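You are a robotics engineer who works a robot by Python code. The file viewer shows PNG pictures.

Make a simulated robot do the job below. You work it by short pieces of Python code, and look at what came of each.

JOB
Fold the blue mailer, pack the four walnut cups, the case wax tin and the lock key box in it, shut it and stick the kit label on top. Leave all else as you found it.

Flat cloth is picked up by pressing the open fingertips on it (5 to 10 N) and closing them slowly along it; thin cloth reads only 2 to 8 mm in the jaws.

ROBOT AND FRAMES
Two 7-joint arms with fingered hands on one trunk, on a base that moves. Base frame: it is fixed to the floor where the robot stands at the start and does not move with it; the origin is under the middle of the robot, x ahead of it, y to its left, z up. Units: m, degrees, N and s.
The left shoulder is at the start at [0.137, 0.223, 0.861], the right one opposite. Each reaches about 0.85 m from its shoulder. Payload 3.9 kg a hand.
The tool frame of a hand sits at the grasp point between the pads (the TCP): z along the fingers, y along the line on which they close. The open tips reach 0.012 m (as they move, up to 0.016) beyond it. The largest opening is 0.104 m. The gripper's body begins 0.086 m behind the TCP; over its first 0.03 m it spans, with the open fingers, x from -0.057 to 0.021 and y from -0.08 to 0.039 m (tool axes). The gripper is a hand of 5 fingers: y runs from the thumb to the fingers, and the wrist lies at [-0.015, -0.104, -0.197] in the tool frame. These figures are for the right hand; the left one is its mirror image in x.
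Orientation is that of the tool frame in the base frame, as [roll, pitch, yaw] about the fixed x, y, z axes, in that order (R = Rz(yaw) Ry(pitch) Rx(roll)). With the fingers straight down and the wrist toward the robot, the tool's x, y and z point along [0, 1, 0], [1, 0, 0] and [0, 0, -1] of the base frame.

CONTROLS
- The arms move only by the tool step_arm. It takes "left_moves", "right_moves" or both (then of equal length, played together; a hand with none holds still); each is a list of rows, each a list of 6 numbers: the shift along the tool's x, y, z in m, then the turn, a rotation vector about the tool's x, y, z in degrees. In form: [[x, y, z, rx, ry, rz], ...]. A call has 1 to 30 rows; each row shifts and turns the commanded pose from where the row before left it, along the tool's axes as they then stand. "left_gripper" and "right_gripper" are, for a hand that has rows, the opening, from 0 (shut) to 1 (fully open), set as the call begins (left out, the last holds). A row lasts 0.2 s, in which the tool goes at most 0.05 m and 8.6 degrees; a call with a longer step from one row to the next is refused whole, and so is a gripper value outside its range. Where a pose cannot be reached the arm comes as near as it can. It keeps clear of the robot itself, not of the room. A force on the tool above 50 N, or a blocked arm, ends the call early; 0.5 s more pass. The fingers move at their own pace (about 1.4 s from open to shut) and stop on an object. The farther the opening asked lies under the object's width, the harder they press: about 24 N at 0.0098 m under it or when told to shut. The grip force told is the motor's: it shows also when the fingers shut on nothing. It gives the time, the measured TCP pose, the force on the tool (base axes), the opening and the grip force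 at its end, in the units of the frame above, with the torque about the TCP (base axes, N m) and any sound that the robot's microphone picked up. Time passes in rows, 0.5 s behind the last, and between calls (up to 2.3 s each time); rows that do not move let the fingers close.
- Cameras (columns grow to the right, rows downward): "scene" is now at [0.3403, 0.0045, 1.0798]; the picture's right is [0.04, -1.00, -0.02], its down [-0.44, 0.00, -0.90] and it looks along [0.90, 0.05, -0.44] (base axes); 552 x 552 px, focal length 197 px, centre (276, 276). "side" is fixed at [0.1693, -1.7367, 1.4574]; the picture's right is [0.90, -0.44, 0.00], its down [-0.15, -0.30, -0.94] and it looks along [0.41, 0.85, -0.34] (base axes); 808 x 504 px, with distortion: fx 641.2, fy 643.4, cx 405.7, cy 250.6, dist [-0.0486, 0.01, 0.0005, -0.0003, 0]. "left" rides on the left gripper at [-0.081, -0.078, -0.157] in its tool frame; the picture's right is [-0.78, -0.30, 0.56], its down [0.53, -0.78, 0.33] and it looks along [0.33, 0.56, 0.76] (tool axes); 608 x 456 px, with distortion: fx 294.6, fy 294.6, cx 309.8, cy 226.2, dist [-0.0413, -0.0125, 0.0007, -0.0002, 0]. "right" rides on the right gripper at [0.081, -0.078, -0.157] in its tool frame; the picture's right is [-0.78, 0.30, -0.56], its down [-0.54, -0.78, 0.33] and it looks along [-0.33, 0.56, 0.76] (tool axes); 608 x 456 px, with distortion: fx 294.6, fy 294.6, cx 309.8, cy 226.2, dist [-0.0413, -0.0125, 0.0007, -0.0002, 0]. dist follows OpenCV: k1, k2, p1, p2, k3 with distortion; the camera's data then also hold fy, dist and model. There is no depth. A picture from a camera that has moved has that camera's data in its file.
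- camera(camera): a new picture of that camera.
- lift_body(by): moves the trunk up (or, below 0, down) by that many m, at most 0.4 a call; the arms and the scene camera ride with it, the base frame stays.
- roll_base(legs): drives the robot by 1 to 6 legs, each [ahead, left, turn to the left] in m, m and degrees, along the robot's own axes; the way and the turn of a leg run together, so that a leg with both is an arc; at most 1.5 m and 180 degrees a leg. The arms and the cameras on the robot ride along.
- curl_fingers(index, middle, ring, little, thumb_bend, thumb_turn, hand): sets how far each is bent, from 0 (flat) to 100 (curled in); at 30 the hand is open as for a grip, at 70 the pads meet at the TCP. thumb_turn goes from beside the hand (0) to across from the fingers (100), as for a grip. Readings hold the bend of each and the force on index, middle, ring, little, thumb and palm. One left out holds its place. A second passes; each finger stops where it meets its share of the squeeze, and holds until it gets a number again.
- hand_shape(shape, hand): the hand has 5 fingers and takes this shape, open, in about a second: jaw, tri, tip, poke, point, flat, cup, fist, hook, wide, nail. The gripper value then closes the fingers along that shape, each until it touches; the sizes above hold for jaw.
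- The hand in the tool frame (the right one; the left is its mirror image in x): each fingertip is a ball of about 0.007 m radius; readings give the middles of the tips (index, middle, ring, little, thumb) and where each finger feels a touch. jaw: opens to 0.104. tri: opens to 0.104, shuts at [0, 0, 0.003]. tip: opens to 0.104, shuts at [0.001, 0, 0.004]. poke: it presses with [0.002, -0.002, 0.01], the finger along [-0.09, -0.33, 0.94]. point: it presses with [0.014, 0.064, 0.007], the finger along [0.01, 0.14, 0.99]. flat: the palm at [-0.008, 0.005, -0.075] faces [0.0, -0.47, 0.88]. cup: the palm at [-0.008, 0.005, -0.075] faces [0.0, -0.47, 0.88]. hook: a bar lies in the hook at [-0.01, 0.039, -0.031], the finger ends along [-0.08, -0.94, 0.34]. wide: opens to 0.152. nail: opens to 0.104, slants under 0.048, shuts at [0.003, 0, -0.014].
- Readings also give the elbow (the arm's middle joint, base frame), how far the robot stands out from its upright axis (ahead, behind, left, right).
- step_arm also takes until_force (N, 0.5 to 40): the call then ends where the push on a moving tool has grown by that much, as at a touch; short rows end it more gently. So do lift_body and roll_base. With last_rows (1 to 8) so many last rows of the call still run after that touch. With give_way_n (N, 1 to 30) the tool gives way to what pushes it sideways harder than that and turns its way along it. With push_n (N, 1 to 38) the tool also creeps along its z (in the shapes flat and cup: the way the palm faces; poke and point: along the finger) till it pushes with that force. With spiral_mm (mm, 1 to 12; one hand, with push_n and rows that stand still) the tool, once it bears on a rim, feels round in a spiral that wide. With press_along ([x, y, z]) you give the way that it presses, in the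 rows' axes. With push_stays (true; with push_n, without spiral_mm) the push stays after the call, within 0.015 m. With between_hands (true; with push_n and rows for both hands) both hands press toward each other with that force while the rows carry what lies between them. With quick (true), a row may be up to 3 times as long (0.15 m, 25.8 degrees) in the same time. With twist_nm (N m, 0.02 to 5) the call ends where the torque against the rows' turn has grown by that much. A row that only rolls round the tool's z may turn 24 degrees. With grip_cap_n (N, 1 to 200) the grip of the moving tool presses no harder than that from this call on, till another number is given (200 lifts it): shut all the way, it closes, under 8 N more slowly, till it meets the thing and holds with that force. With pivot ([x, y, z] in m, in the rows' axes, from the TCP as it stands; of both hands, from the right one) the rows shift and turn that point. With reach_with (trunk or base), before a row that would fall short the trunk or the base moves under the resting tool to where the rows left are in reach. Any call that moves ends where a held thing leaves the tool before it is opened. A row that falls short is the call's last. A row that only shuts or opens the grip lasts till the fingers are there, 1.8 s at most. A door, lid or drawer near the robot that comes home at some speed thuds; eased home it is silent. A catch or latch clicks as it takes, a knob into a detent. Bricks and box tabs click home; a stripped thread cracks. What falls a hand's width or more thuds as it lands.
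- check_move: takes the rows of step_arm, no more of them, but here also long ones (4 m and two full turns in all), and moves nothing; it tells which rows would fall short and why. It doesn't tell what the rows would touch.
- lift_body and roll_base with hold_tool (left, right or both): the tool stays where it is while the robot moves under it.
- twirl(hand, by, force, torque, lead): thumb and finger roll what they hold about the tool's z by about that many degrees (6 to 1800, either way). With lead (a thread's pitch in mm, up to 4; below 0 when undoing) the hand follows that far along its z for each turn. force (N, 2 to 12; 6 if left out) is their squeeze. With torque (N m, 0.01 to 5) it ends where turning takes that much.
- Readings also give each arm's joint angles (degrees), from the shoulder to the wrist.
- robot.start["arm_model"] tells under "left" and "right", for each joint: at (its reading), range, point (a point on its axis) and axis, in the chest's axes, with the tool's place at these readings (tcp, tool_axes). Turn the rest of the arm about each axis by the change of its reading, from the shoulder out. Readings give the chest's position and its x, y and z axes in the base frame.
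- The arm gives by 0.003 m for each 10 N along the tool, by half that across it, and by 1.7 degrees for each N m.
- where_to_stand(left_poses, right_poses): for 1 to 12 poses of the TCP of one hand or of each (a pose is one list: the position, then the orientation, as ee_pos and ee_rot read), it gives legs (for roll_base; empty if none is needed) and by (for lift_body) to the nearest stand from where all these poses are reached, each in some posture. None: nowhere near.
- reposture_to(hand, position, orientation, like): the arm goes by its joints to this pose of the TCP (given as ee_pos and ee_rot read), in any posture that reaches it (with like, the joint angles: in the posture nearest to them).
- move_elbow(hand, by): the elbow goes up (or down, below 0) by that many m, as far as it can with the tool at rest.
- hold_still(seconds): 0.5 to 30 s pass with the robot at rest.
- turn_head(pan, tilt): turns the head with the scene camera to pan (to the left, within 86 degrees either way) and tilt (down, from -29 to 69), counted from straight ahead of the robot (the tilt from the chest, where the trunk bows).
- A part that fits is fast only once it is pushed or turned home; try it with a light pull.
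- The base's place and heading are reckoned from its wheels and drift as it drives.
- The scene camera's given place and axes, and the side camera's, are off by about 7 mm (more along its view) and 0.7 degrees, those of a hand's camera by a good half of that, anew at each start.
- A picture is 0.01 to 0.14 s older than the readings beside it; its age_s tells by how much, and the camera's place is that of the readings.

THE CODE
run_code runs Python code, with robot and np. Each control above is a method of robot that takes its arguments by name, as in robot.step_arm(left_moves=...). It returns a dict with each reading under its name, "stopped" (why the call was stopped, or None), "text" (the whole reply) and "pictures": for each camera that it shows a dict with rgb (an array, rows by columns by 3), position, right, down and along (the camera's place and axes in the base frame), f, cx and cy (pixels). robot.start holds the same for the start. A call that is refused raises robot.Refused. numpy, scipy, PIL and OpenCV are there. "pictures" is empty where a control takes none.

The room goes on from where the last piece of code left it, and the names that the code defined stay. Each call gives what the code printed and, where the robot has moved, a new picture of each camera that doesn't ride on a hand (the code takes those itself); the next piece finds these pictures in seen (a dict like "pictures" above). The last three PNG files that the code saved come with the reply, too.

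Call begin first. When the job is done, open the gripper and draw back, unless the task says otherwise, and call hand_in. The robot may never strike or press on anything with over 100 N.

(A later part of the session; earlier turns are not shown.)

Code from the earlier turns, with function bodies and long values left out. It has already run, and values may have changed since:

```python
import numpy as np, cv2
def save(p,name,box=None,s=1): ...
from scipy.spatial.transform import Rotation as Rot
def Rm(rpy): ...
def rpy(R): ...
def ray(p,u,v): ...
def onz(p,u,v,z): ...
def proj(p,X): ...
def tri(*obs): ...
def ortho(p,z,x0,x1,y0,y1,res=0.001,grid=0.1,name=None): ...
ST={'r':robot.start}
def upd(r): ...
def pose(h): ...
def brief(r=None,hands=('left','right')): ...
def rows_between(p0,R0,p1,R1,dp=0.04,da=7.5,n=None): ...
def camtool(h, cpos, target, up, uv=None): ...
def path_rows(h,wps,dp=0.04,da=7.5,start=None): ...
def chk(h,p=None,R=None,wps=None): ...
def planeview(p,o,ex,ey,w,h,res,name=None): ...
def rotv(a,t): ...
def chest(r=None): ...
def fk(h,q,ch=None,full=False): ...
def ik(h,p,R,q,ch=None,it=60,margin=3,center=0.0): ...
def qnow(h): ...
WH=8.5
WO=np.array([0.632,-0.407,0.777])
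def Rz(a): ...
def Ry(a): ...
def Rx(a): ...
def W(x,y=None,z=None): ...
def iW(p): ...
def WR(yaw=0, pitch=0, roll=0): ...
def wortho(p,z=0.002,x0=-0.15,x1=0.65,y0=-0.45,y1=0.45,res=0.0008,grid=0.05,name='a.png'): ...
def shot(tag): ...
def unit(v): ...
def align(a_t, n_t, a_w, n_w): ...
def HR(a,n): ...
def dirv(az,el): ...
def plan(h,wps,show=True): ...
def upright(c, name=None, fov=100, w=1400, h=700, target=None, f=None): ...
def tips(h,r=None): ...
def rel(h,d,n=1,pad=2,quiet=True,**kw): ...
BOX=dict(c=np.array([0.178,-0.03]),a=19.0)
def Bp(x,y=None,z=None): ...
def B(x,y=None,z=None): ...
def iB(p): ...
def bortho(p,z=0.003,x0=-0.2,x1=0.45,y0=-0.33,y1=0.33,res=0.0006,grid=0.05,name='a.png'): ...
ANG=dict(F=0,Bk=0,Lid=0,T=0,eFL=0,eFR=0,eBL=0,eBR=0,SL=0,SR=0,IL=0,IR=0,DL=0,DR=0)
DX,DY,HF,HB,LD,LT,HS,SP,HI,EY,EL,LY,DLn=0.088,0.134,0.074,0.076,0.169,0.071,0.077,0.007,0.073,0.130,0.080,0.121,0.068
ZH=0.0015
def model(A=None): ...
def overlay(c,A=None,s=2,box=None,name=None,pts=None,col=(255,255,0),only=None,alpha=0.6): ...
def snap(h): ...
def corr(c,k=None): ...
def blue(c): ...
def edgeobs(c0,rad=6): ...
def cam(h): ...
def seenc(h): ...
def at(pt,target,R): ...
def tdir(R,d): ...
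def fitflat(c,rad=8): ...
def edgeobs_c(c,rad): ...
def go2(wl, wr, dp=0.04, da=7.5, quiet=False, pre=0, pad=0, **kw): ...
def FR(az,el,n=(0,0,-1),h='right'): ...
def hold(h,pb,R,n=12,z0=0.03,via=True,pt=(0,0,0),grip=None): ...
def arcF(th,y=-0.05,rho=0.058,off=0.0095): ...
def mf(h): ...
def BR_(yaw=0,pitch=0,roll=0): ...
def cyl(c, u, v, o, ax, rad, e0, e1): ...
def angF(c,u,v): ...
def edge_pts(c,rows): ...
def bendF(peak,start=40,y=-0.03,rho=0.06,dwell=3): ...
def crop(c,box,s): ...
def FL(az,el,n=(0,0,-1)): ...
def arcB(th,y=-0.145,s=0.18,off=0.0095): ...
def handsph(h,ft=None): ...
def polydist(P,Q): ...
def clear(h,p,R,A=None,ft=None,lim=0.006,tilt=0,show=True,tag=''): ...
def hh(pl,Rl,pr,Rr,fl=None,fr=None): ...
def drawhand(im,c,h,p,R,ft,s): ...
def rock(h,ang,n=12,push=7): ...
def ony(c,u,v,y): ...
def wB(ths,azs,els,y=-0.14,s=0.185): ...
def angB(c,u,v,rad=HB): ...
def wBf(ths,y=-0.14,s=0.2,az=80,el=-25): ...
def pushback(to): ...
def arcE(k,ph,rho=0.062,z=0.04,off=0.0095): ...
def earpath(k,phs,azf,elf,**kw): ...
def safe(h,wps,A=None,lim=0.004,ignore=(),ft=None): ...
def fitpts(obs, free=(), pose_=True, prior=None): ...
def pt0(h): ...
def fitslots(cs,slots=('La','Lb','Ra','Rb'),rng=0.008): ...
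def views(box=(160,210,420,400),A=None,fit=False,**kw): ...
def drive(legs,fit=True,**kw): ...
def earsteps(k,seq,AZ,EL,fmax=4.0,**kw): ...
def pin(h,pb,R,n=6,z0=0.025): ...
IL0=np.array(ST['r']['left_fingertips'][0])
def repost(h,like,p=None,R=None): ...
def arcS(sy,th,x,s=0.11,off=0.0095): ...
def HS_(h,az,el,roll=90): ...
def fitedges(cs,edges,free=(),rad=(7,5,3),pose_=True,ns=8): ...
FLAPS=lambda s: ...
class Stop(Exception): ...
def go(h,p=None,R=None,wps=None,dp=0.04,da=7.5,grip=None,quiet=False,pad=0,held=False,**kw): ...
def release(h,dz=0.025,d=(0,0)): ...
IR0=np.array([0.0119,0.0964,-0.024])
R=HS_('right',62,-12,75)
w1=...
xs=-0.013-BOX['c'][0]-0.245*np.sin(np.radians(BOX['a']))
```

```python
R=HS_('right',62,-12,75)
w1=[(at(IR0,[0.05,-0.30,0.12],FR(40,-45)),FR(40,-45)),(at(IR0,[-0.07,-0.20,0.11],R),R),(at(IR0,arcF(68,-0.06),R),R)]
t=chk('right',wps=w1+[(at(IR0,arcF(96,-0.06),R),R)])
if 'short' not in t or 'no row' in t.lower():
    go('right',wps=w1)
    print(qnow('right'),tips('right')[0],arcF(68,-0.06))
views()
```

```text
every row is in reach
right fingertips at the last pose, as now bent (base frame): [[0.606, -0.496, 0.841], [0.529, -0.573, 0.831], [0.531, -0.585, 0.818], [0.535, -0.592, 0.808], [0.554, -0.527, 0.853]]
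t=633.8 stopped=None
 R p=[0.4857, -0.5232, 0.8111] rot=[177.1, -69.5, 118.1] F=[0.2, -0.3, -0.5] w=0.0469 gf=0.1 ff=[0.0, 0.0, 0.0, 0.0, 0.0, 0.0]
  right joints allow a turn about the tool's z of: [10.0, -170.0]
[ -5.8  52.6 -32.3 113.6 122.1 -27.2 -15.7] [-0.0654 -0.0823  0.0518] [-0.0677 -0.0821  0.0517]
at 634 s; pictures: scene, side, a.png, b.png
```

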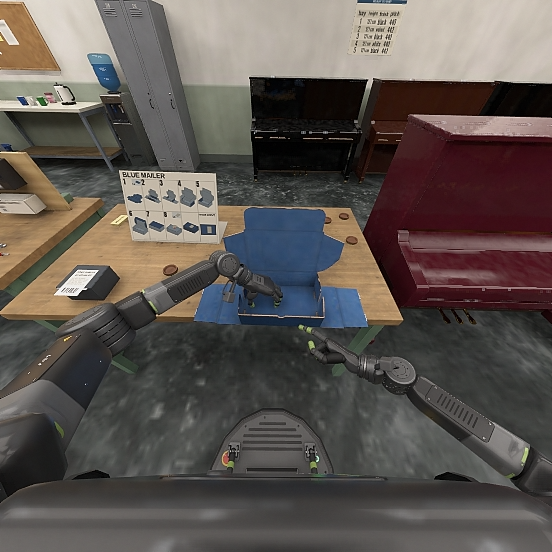

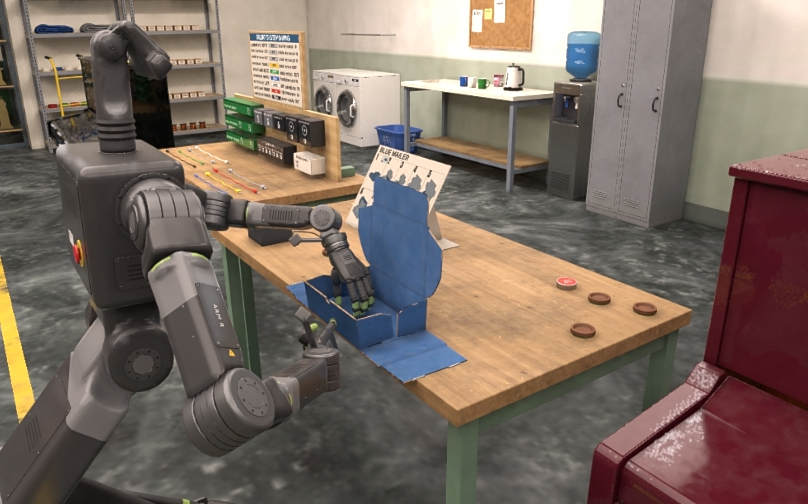

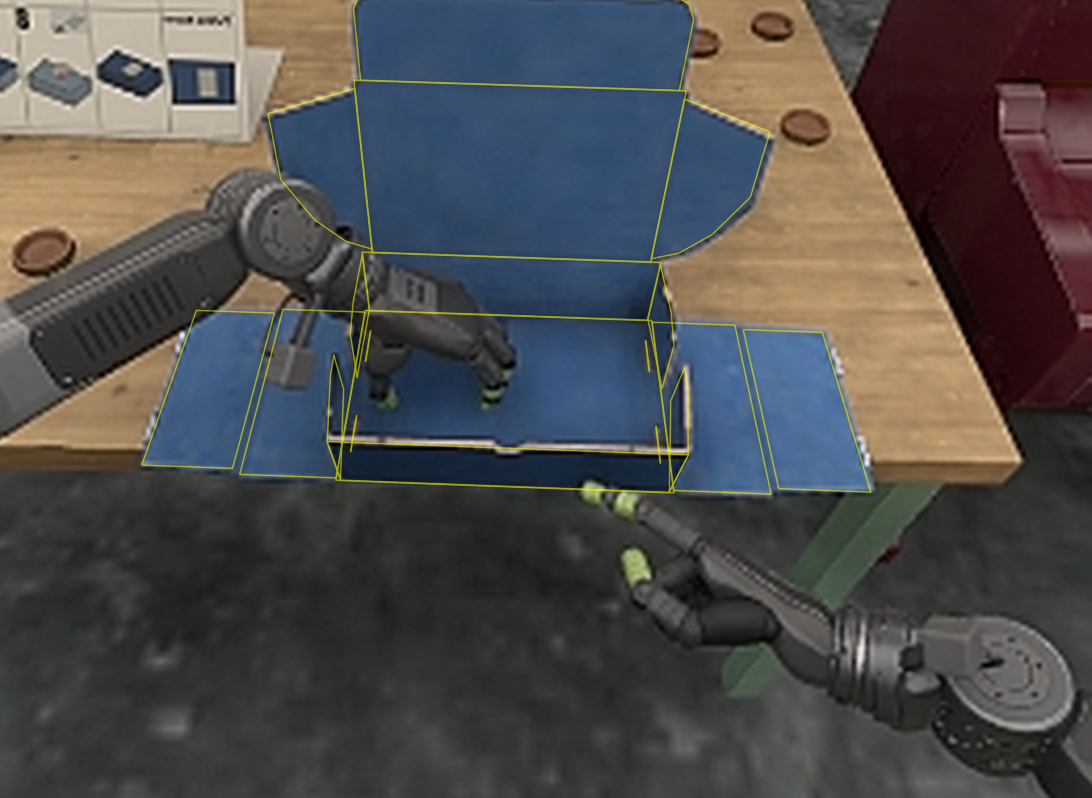

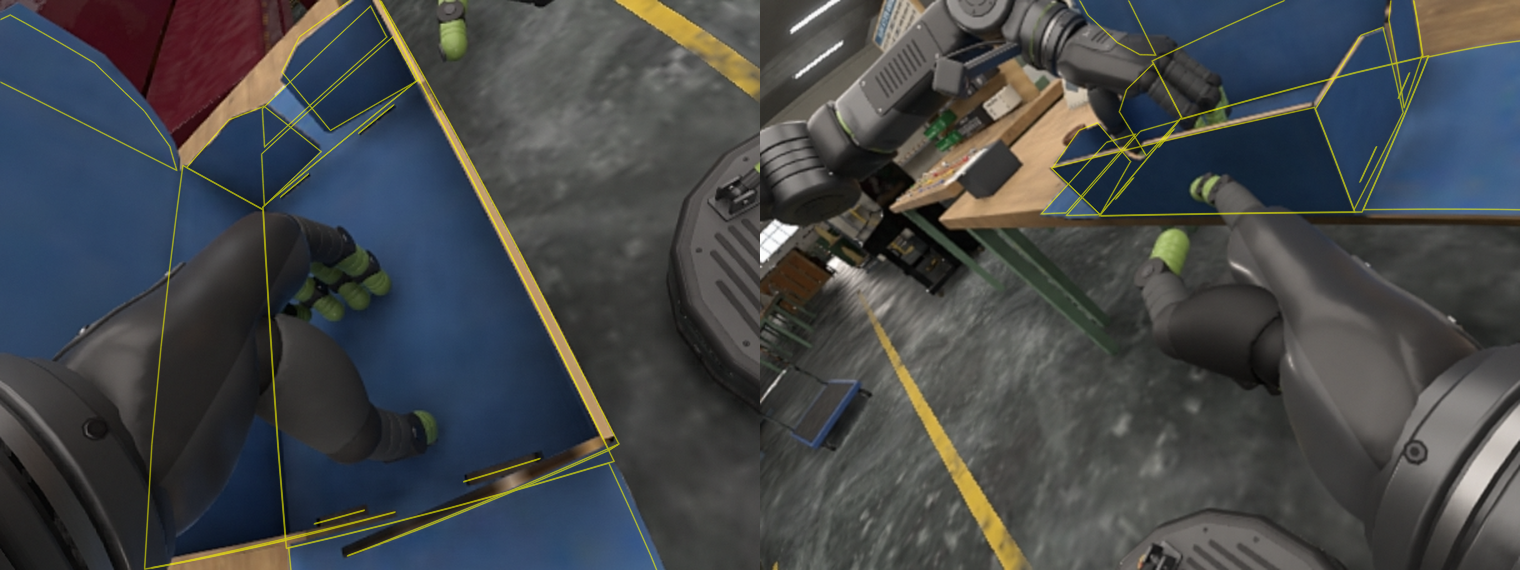

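```python
R=HS_('right',62,-12,75)
off=tips('right')[0]-arcF(68,-0.06)
go('right',at(IR0,arcF(76,-0.03)-off,R),R,quiet=True)
for th in (82,86,89,92,94):
    go('right',at(IR0,arcF(th,-0.03)-off,R),R,dp=0.004,quiet=True,pad=3)
    f=mf('right'); print(th,f,iB(W(tips('right')[0])).round(4),ST['r']['right_finger forces'])
    if np.linalg.norm(f)>3: break
go('right',at(IR0,arcF(70,-0.05)-off,R),R,dp=0.006,quiet=True)
cs=views()
fitedges(cs,[('F',1,2),('eFR',3,4),('eFR',1,2),('eFL',3,4),('eFL',1,2)],free=('F','eFL','eFR'),pose_=False)
cs=views()
```

```text
82 [ 0.2  -0.04  0.07] [-0.1109 -0.0299  0.0574] [0.1, 0.0, 0.0, 0.1, 0.0, 0.0]
86 [-0.12 -0.1   0.03] [-0.1017 -0.0299  0.0585] [0.0, 0.0, 0.1, 0.1, 0.0, 0.0]
89 [-0.11  0.28 -0.04] [-0.1014 -0.0291  0.059 ] [0.1, 0.0, 0.0, 0.0, 0.0, 0.1]
92 [-0.04 -0.16  0.07] [-0.0991 -0.0288  0.0601] [0.1, 0.1, 0.0, 0.0, 0.0, 0.0]
94 [-1.42  0.47 -0.3 ] [-0.0962 -0.0315  0.0594] [2.8, 0.0, 0.1, 0.0, 0.1, 0.0]
edges {'c': array([ 0.0523, -0.0251]), 'a': -1.4353349264107162} {'F': 91.4, 'eFL': 84.1, 'eFR': 81.0} 33 0.96
at 642 s; pictures: scene, side, a.png, b.png
```

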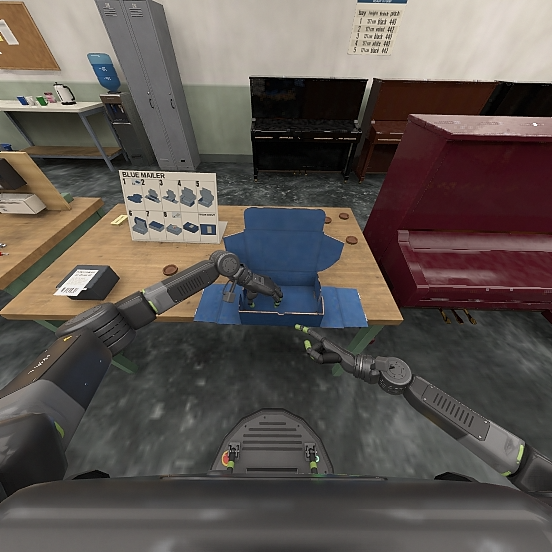

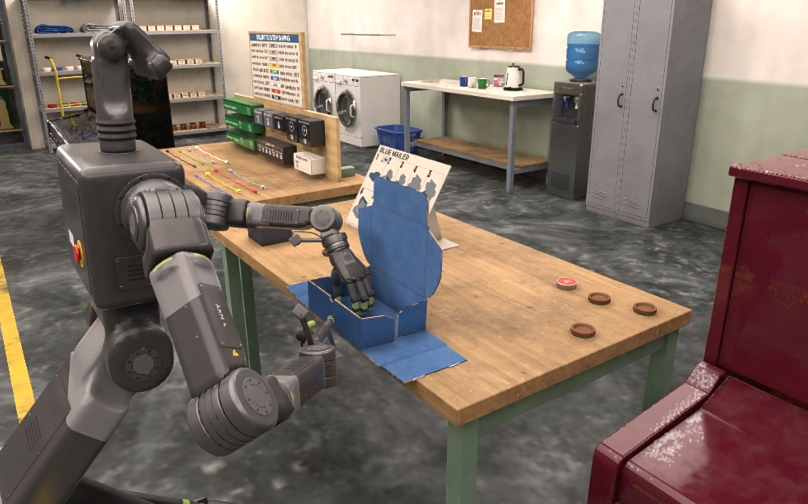

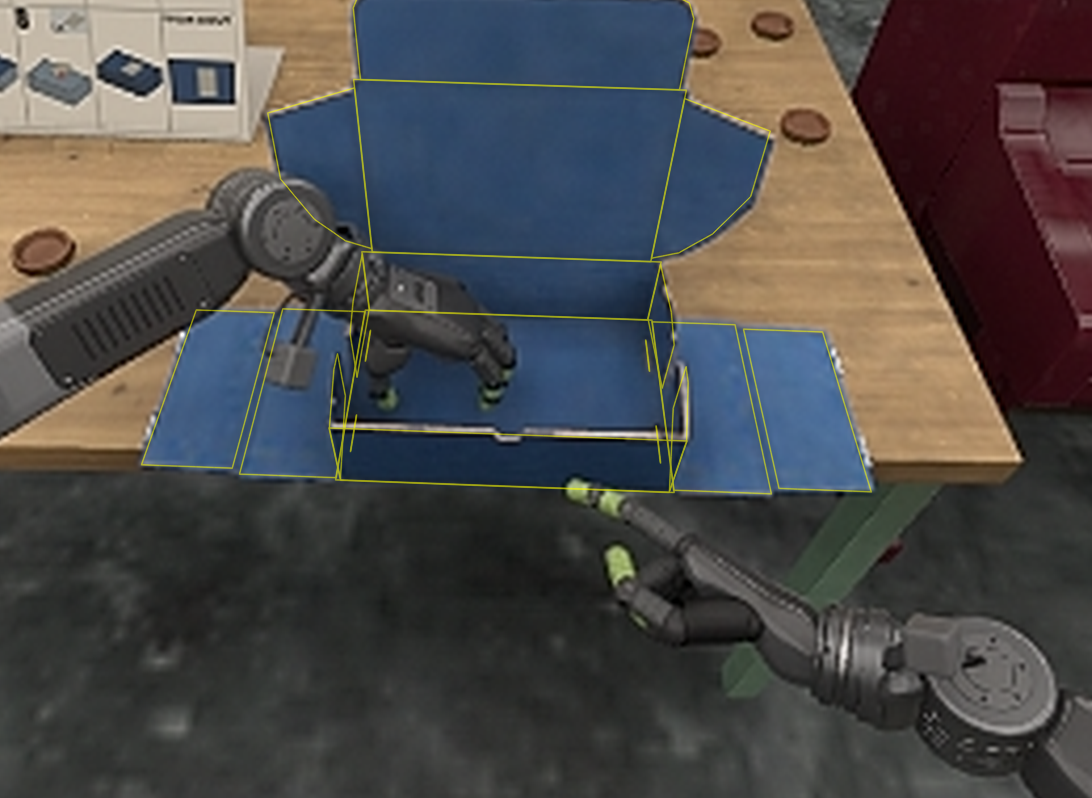

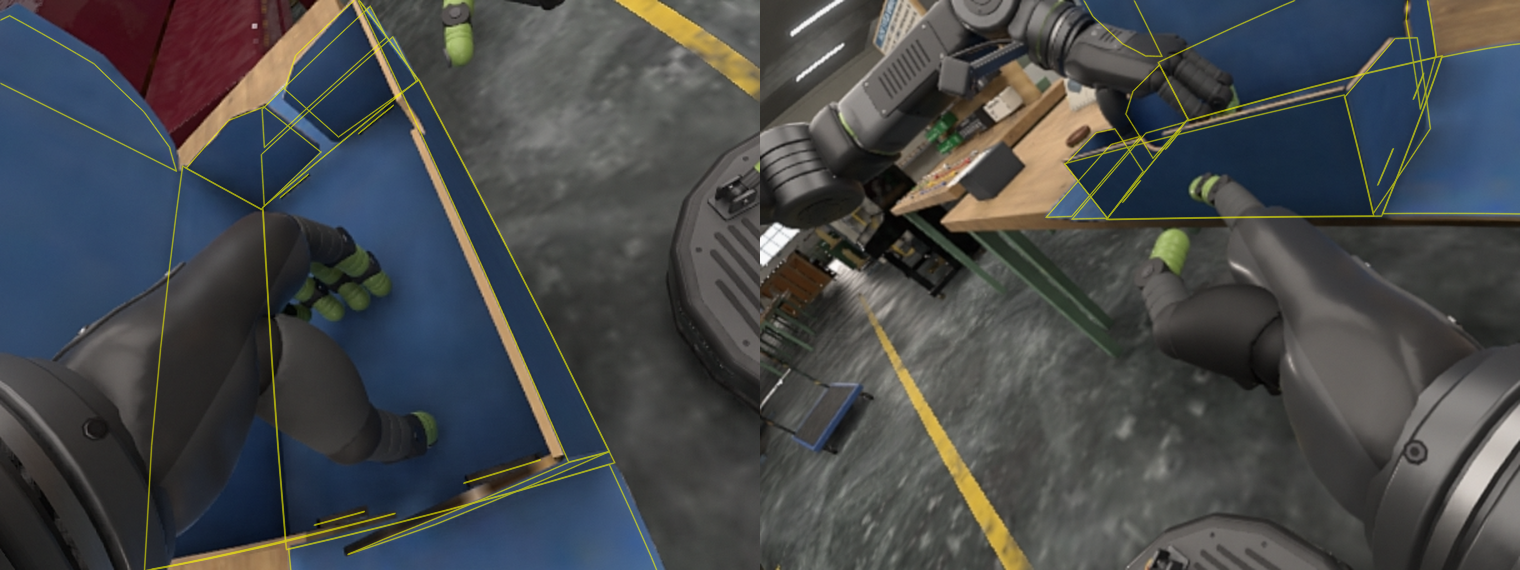

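```python
ANG.update(F=91,eFR=84,eFL=84)
R=HS_('right',62,-12,75)
xs=-0.061
P0=arcS(-1,0,xs,0.11); P0[2]=-0.03
w=[(at(IR0,[-0.085,-0.18,0.04],R),R),(at(IR0,[-0.08,P0[1],-0.03],R),R),(at(IR0,P0-[0.004,0,0],R),R)]
print(safe('right',w)); chk('right',wps=w)
go('right',wps=w,dp=0.02)
print(tips('right')[0],P0)
off=tips('right')[0]-(P0-[0.004,0,0]); print(off)
for th in (-6,0,8,16,26):
    go('right',at(IR0,arcS(-1,th,xs+max(th,0)*0.0003,0.11)-off,R),R,dp=0.006,quiet=True,pad=3)
    print(th,mf('right'),iB(W(tips('right')[0])).round(4),ST['r']['right_finger forces'],mf('left'))
cs=views(A={'SR':22,'IR':10})
```

```text
True
every row is in reach
right fingertips at the last pose, as now bent (base frame): [[0.652, -0.676, 0.751], [0.575, -0.753, 0.741], [0.577, -0.765, 0.728], [0.58, -0.772, 0.719], [0.6, -0.707, 0.763]]
t=645.9 stopped=None
 R p=[0.5567, -0.6986, 0.7293] rot=[177.1, -69.7, 117.4] F=[-0.6, 0.2, -0.1] w=0.0465 gf=0.0 ff=[0.1, 0.0, 0.0, 0.0, 0.0, 0.1]
  right joints allow a turn about the tool's z of: [170.0, -50.0]
[-0.0212 -0.268  -0.0295] [-0.0148 -0.2675 -0.03  ]
[-0.0024 -0.0005  0.0005]
-6 [-2.17  0.06 -0.44] [-0.0631 -0.24   -0.0218] [2.8, 0.1, 0.0, 0.1, 0.0, 0.0] [ 0.72  1.97 21.94]
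0 [-4.09 -0.16 -1.46] [-0.0609 -0.2417 -0.0092] [4.4, 0.0, 0.0, 0.0, 0.0, 0.1] [ 0.92  1.88 21.45]
8 [ 0.09 -0.14 -0.32] [-0.0609 -0.2434  0.0035] [2.3, 0.0, 0.0, 0.0, 0.0, 0.0] [-0.09  2.15 21.91]
16 [ 0.16 -0.22 -0.62] [-0.046  -0.2476  0.0254] [1.1, 0.0, 0.0, 0.0, 0.1, 0.0] [ 0.25  1.62 21.59]
26 [ 0.41 -0.81 -0.67] [-0.0558 -0.2365  0.0358] [1.2, 0.0, 0.0, 0.1, 0.0, 0.0] [-0.15  1.56 21.76]
at 656 s; pictures: scene, side, a.png, b.png
```

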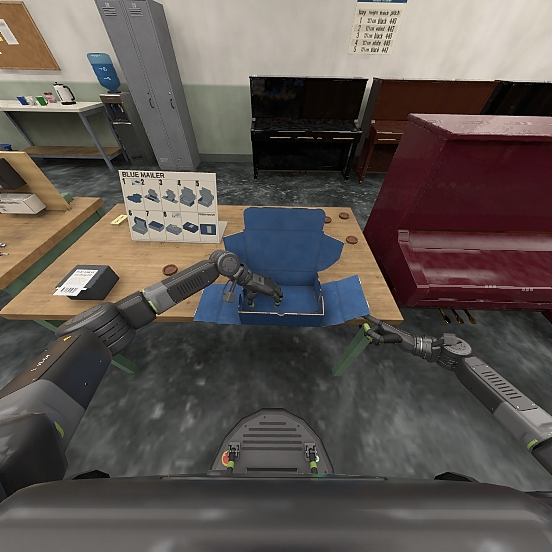

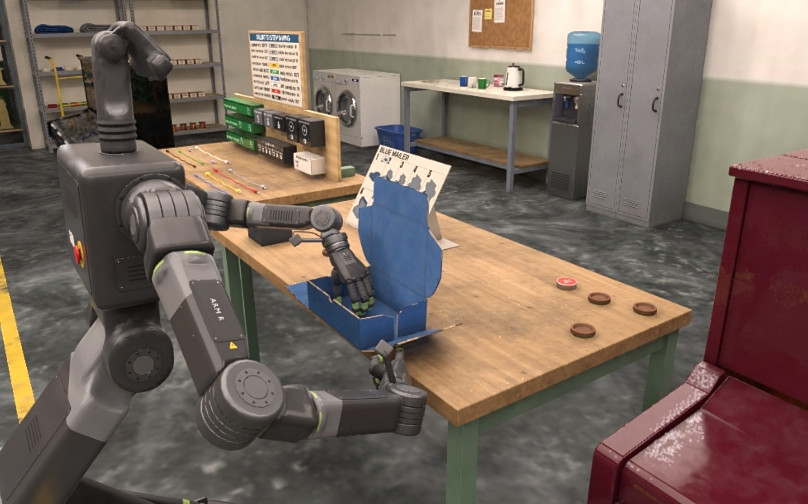

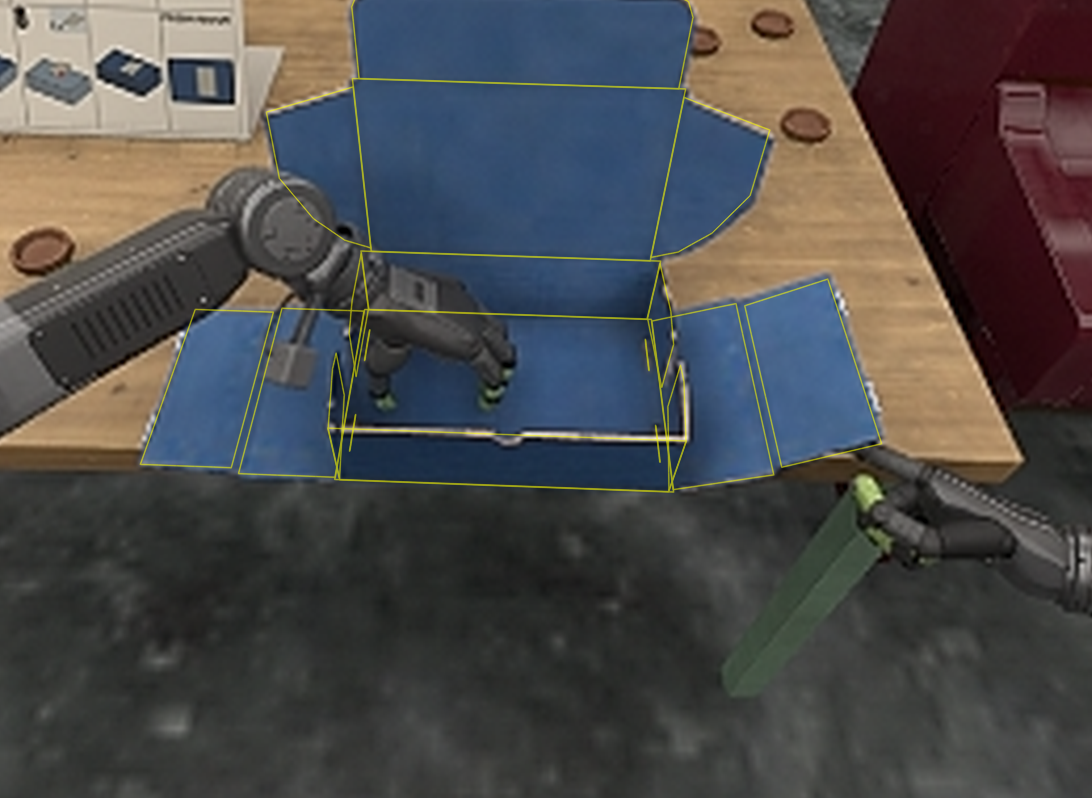

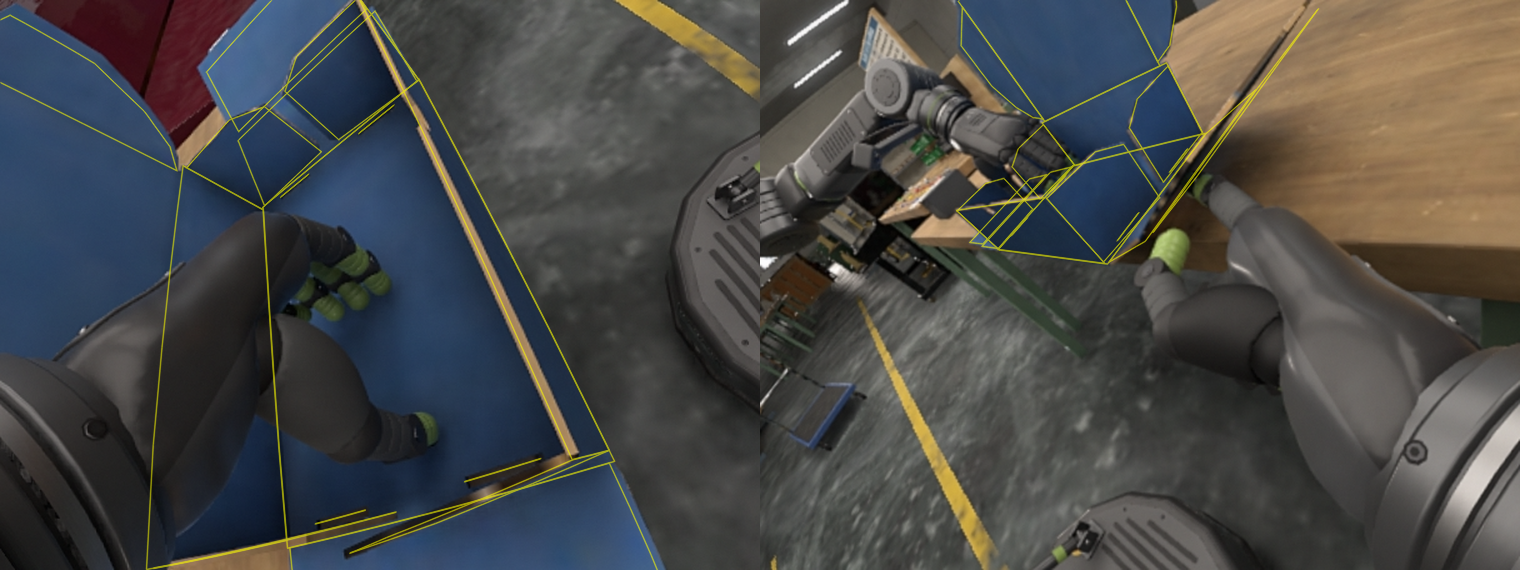

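```python
print(qnow('right'))
off=np.zeros(3)
for th,x,s in ((40,-0.045,0.11),(55,-0.035,0.11),(70,-0.03,0.112),(82,-0.03,0.115),(90,-0.03,0.12)):
    go('right',at(IR0,arcS(-1,th,x,s),R),R,dp=0.008,quiet=True,pad=3)
    print(th,mf('right'),iB(W(tips('right')[0])).round(4),(tips('right')[0]-arcS(-1,th,x,s)).round(4),ST['r']['right_finger forces'][0],mf('left'),qnow('right').round())
cs=views(A={'SR':86,'IR':14})
```

```text
[ -3.8  55.4 -14.9  86.  138.9 -59.  -28.6]
40 [ 0.1  -0.58 -0.74] [-0.049  -0.2228  0.0618] [-0.0039  0.0016 -0.0032] 1.2 [ 0.31  1.74 21.87] [ -4.  57. -15.  91. 138. -56. -24.]
55 [ 0.18 -0.66 -0.64] [-0.04   -0.2055  0.0782] [-0.005  -0.0005 -0.008 ] 1.3 [ 0.06  1.38 22.03] [ -1.  59. -17.  95. 138. -52. -20.]
70 [ 0.16 -0.65 -0.53] [-0.0308 -0.1794  0.1096] [-0.0008  0.0018  0.0061] 0.9 [-0.22  1.16 21.95] [  1.  59. -19. 100. 135. -48. -16.]
82 [-0.08 -1.13 -0.39] [-0.033  -0.1561  0.1185] [-0.0029  0.0034  0.0044] 0.9 [ 0.25  2.02 21.7 ] [  2.  59. -21. 104. 133. -44. -12.]
90 [ 0.29 -0.99  0.22] [-0.0347 -0.1461  0.1147] [-0.0048 -0.0025 -0.0068] 0.8 [ 0.22  1.67 21.78] [  4.  60. -23. 106. 130. -42.  -8.]
at 667 s; pictures: scene, side, a.png, b.png
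```

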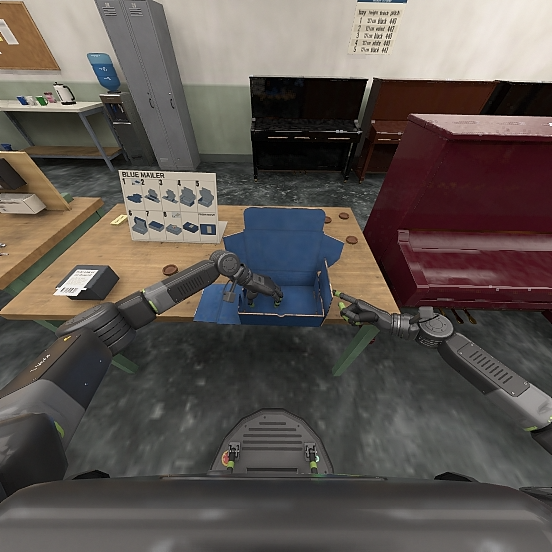

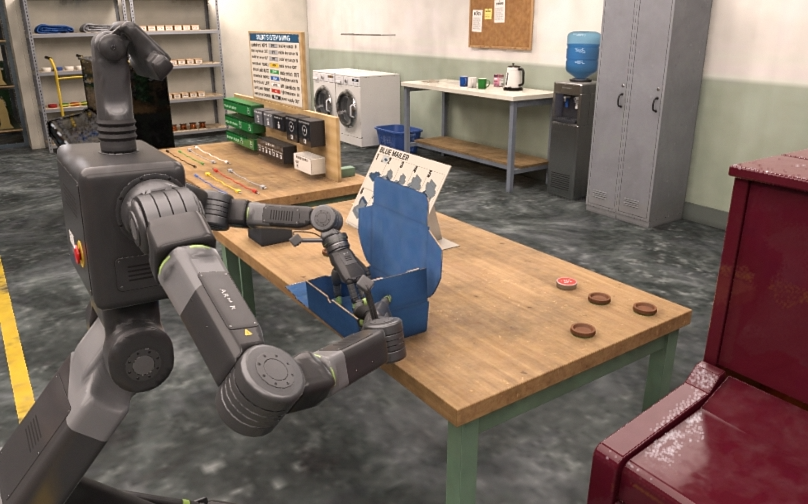

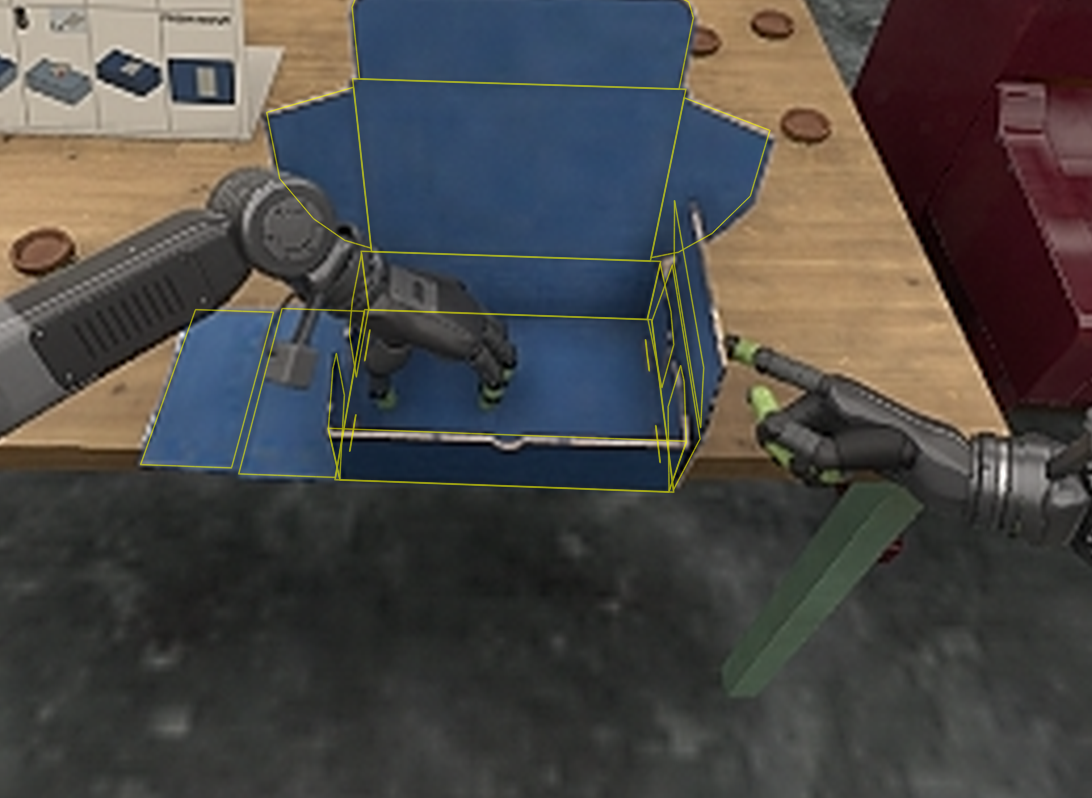

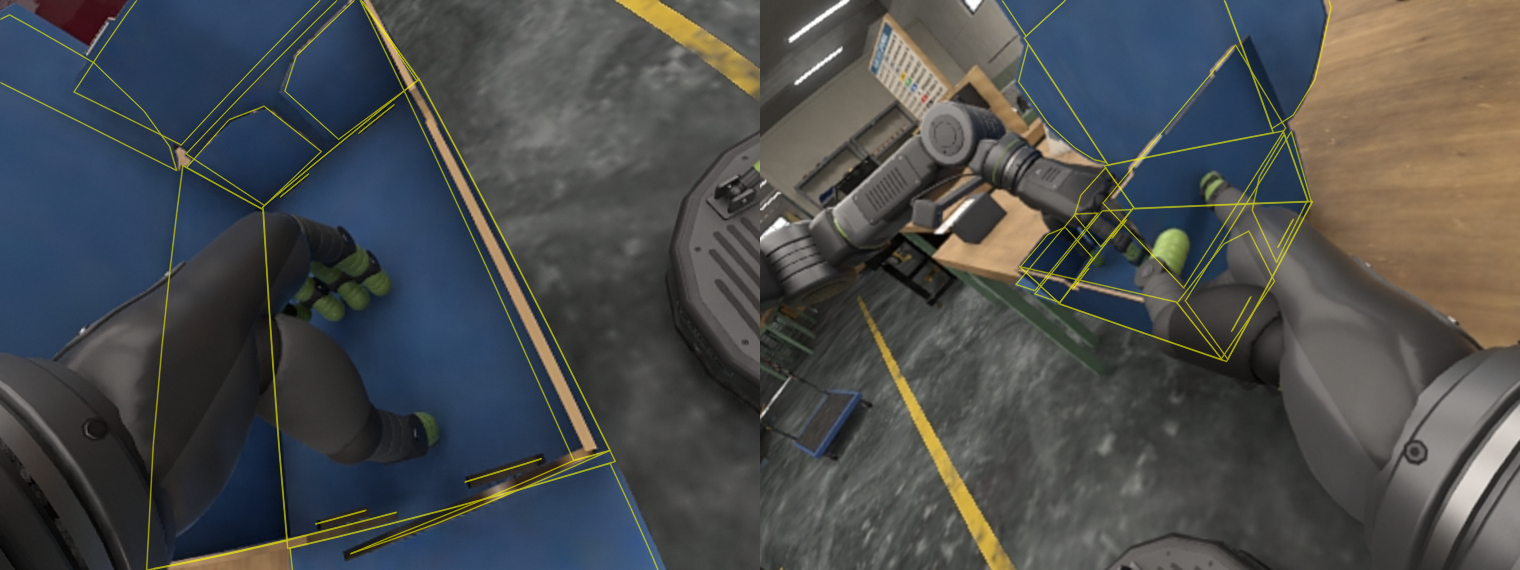

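```python
p,Rc=pose('right'); pt=at(IR0,arcS(-1,90,-0.03,0.12),R)
print((p-pt).round(4),Rot.from_matrix(Rc.T@R).as_rotvec(degrees=True).round(2),ST['r']['right_fingertips'][0],ST['r']['chest position'])
upd(robot.hold_still(seconds=1))
p,Rc=pose('right'); print((p-pt).round(4),Rot.from_matrix(Rc.T@R).as_rotvec(degrees=True).round(2),ST['r']['right_fingertips'][0],ST['r']['chest position'])
def arcI(sy,th,be,x,r=0.052,off=0.0095):
    t=np.radians(th); o=np.array([DY+HS*np.cos(t),ZH+HS*np.sin(t)]); t2=np.radians(th+be/2); o=o+SP*np.array([np.cos(t2),np.sin(t2)])
    ps=np.radians(th+be); q=o+r*np.array([np.cos(ps),np.sin(ps)])+off*np.array([np.sin(ps),-np.cos(ps)])
    return Bp(x,sy*q[0],q[1])
pl,Rl=pose('left')
seq=[(15,62,-20,75),(35,65,-30,70),(55,68,-40,60),(75,70,-50,50),(95,72,-58,40),(115,74,-66,30),(130,75,-72,20)]
w=[]
for be,az,el,ro in seq:
    Rr=HS_('right',az,el,ro); pr=at(IR0,arcI(-1,90,be,-0.025),Rr); w.append((pr,Rr))
    clear('right',pr,Rr,{'SR':90,'IR':be},tag=(be,hh(pl,Rl,pr,Rr)))
plan('right',w); chk('right',wps=w)
```

```text
[-0.0003 -0.0015  0.0007] [-0.18  0.14  0.  ] [0.005, 0.0918, -0.0216] [0.1733, -0.4792, 1.1657]
[-0.     -0.0016  0.0008] [-0.16  0.14  0.11] [0.0039, 0.0931, -0.0218] [0.1733, -0.4791, 1.1658]
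(15, (139, 'palm', 'indextip')) ['IR-indextip 1']
(35, (121, 'palm', 'indextip')) ['IR-indextip -0']
(55, (105, 'palm', 'indextip')) ['IR-indextip -1']
(75, (92, 'middle', 'indextip')) ['IR-indextip -2']
(95, (81, 'middle', 'indextip')) ['IR-indextip -4']
(115, (77, 'middle', 'indextip')) ['IR-indextip -5']
(130, (79, 'middle', 'indextip')) ['IR-indextip -5', 'IR-thumbtip 6']
 q [ 16.  66. -32. 112. 120. -38.  10.] err 0.000 elbow [-0.376 -0.52   0.246] wrist [-0.116 -0.369  0.206]
 q [ 30.  65. -41. 113. 105. -46.  24.] err 0.000 elbow [-0.345 -0.517  0.257] wrist [-0.096 -0.345  0.244]
 q [ 40.  60. -46. 112.  94. -58.  26.] err 0.000 elbow [-0.309 -0.503  0.254] wrist [-0.071 -0.317  0.272]
 q [ 49.  55. -51. 110.  86. -70.  23.] err 0.000 elbow [-0.273 -0.484  0.253] wrist [-0.049 -0.284  0.292]
 q [ 54.  50. -56. 107.  81. -78.  16.] err 0.000 elbow [-0.244 -0.465  0.254] wrist [-0.029 -0.256  0.298]
 q [ 59.  45. -60. 102.  77. -85.   7.] err 0.000 elbow [-0.219 -0.446  0.258] wrist [-0.009 -0.23   0.3  ]
 q [ 63.  42. -64.  99.  74. -89.  -3.] err 0.000 elbow [-0.201 -0.431  0.264] wrist [ 0.005 -0.212  0.299]
every row is in reach
right fingertips at the last pose, as now bent (base frame): [[0.673, -0.511, 0.835], [0.662, -0.588, 0.911], [0.676, -0.595, 0.917], [0.688, -0.599, 0.919], [0.644, -0.547, 0.874]]
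at 668 s; pictures: scene, side
```

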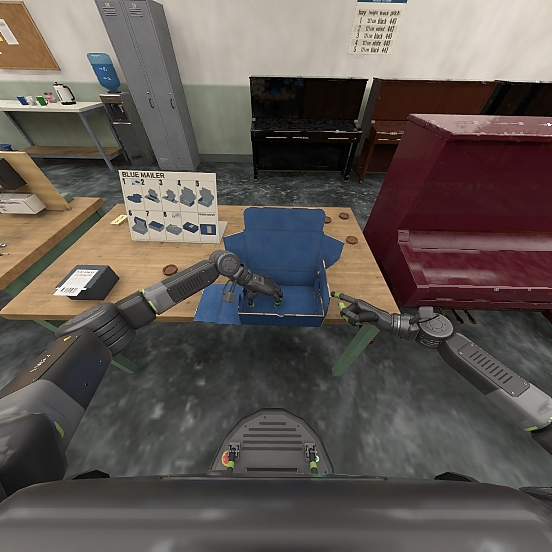

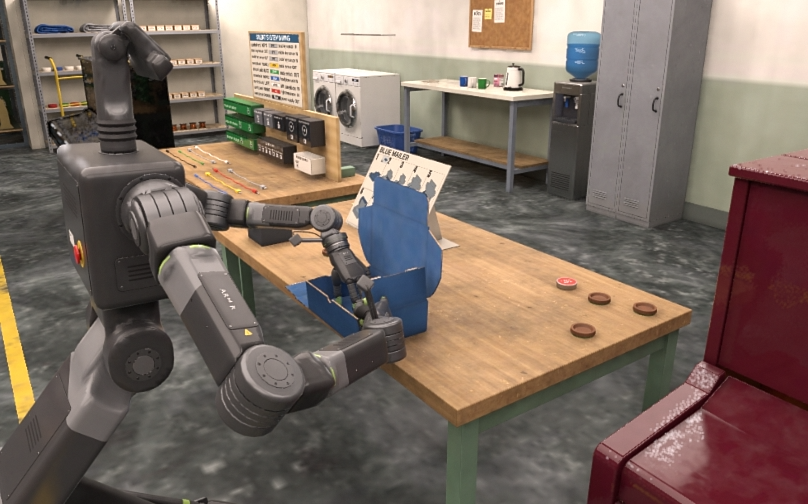

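```python
for be,az,el,ro in seq[:4]:
    Rr=HS_('right',az,el,ro); pr=at(IR0,arcI(-1,90,be,-0.025),Rr)
    go('right',pr,Rr,dp=0.006,da=4,quiet=True,pad=3)
    print(be,mf('right'),iB(W(tips('right')[0])).round(4),(tips('right')[0]-arcI(-1,90,be,-0.025)).round(4),ST['r']['right_finger forces'],mf('left'),qnow('right').round())
    if np.linalg.norm(mf('right'))>7: break
cs=views(A={'SR':90,'IR':be})
```

```text
15 [ 0.06 -0.71  0.16] [-0.0163 -0.1382  0.1355] [ 0.0084 -0.0096 -0.0027] [0.7, 0.0, 0.0, 0.0, 0.1, 0.0] [ 0.18  1.55 21.78] [ 15.  66. -31. 113. 119. -37.  11.]
35 [-0.05 -1.95  0.74] [-0.0303 -0.1044  0.1357] [-0.0052  0.0056  0.0024] [2.2, 0.0, 0.0, 0.1, 0.0, 0.0] [ 0.08  1.22 21.96] [ 29.  65. -40. 114. 105. -46.  24.]
55 [-0.05 -1.12  2.03] [-0.0193 -0.0953  0.1247] [ 0.0057 -0.0018  0.0024] [2.7, 0.1, 0.1, 0.1, 0.0, 0.1] [-0.2   1.61 21.87] [ 39.  61. -45. 113.  94. -58.  26.]
75 [-0.08 -0.48  1.79] [-0.0163 -0.0851  0.1078] [ 0.0086 -0.0033  0.0011] [2.4, 0.1, 0.0, 0.0, 0.0, 0.1] [-0.21  1.   22.13] [ 48.  54. -50. 110.  86. -71.  23.]
at 677 s; pictures: scene, side, a.png, b.png
```

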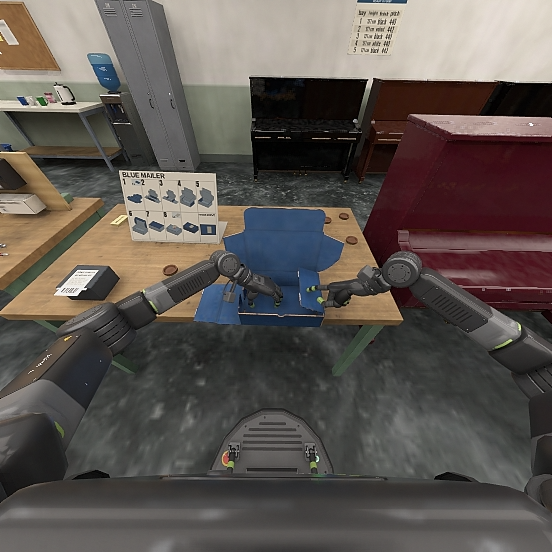

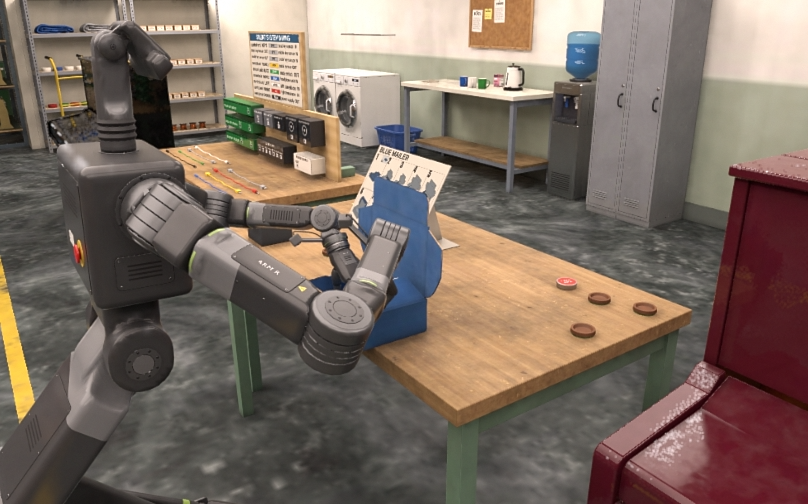

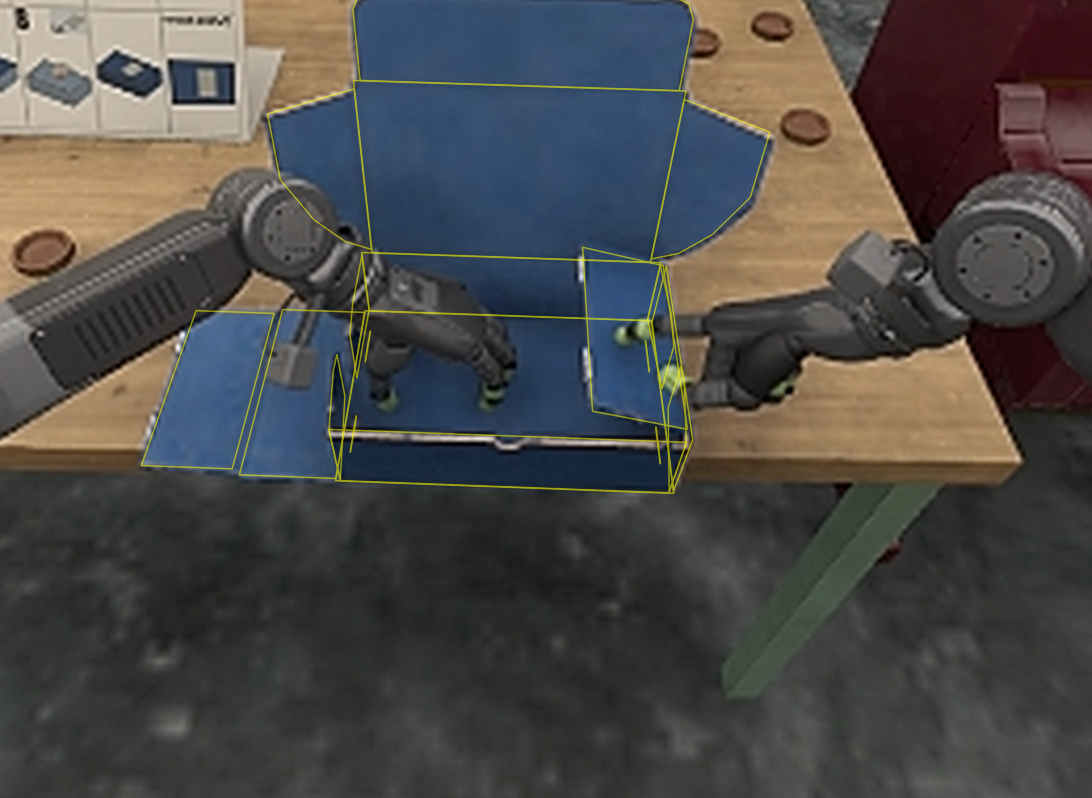

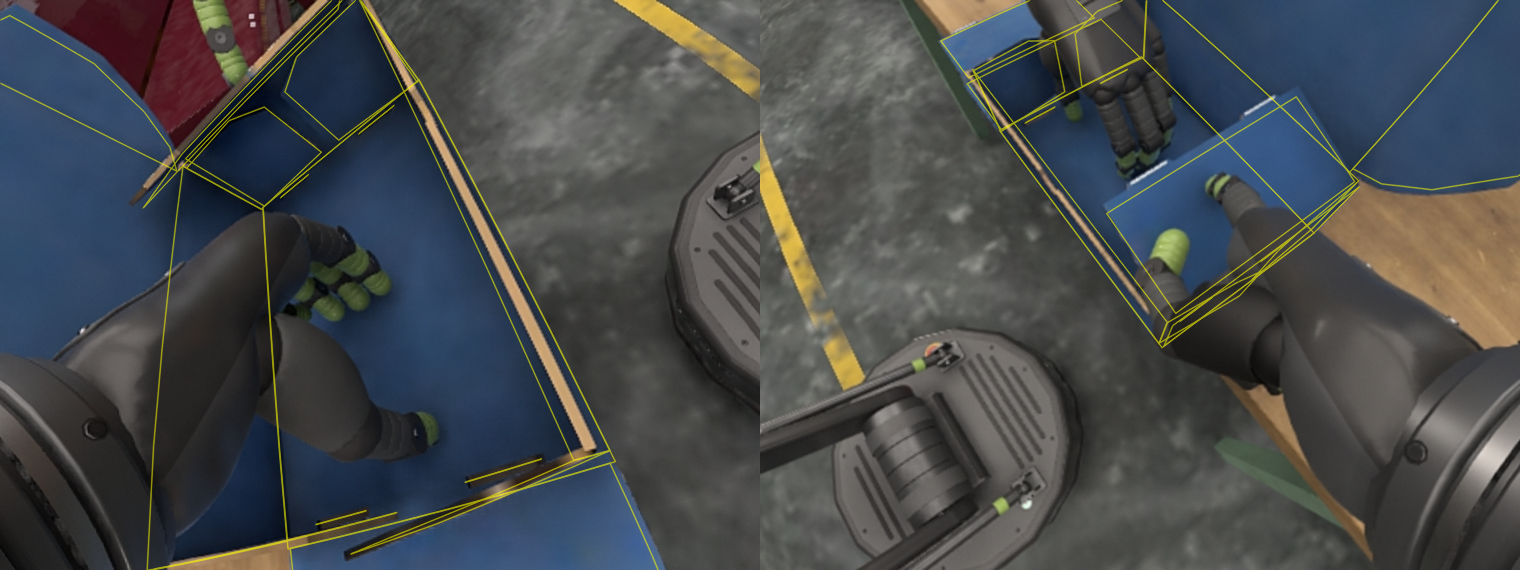

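```python
for be,az,el,ro in [(95,72,-56,40),(115,74,-62,30)]:
    Rr=HS_('right',az,el,ro); pr=at(IR0,arcI(-1,90,be,-0.025),Rr)
    go('right',pr,Rr,dp=0.006,da=4,quiet=True,pad=3)
    print(be,mf('right'),iB(W(tips('right')[0])).round(4),(tips('right')[0]-arcI(-1,90,be,-0.025)).round(4),ST['r']['right_finger forces'],mf('left'),qnow('right').round())
    if np.linalg.norm(mf('right'))>7: break
cs=views(A={'SR':90,'IR':be})
```

```text
95 [ 0.15 -0.27  2.22] [-0.0256 -0.073   0.0907] [-0.0005  0.0032  0.0026] [1.6, 0.0, 0.0, 0.0, 0.0, 0.0] [-0.61  1.59 21.89] [ 52.  51. -54. 107.  82. -76.  15.]
115 [-0.43  0.36  1.65] [-0.0243 -0.0706  0.0745] [0.0009 0.0063 0.0056] [1.7, 0.0, 0.0, 0.0, 0.1, 0.0] [-0.63  1.23 22.34] [ 56.  47. -58. 103.  78. -81.   4.]
at 681 s; pictures: scene, side, a.png, b.png
```

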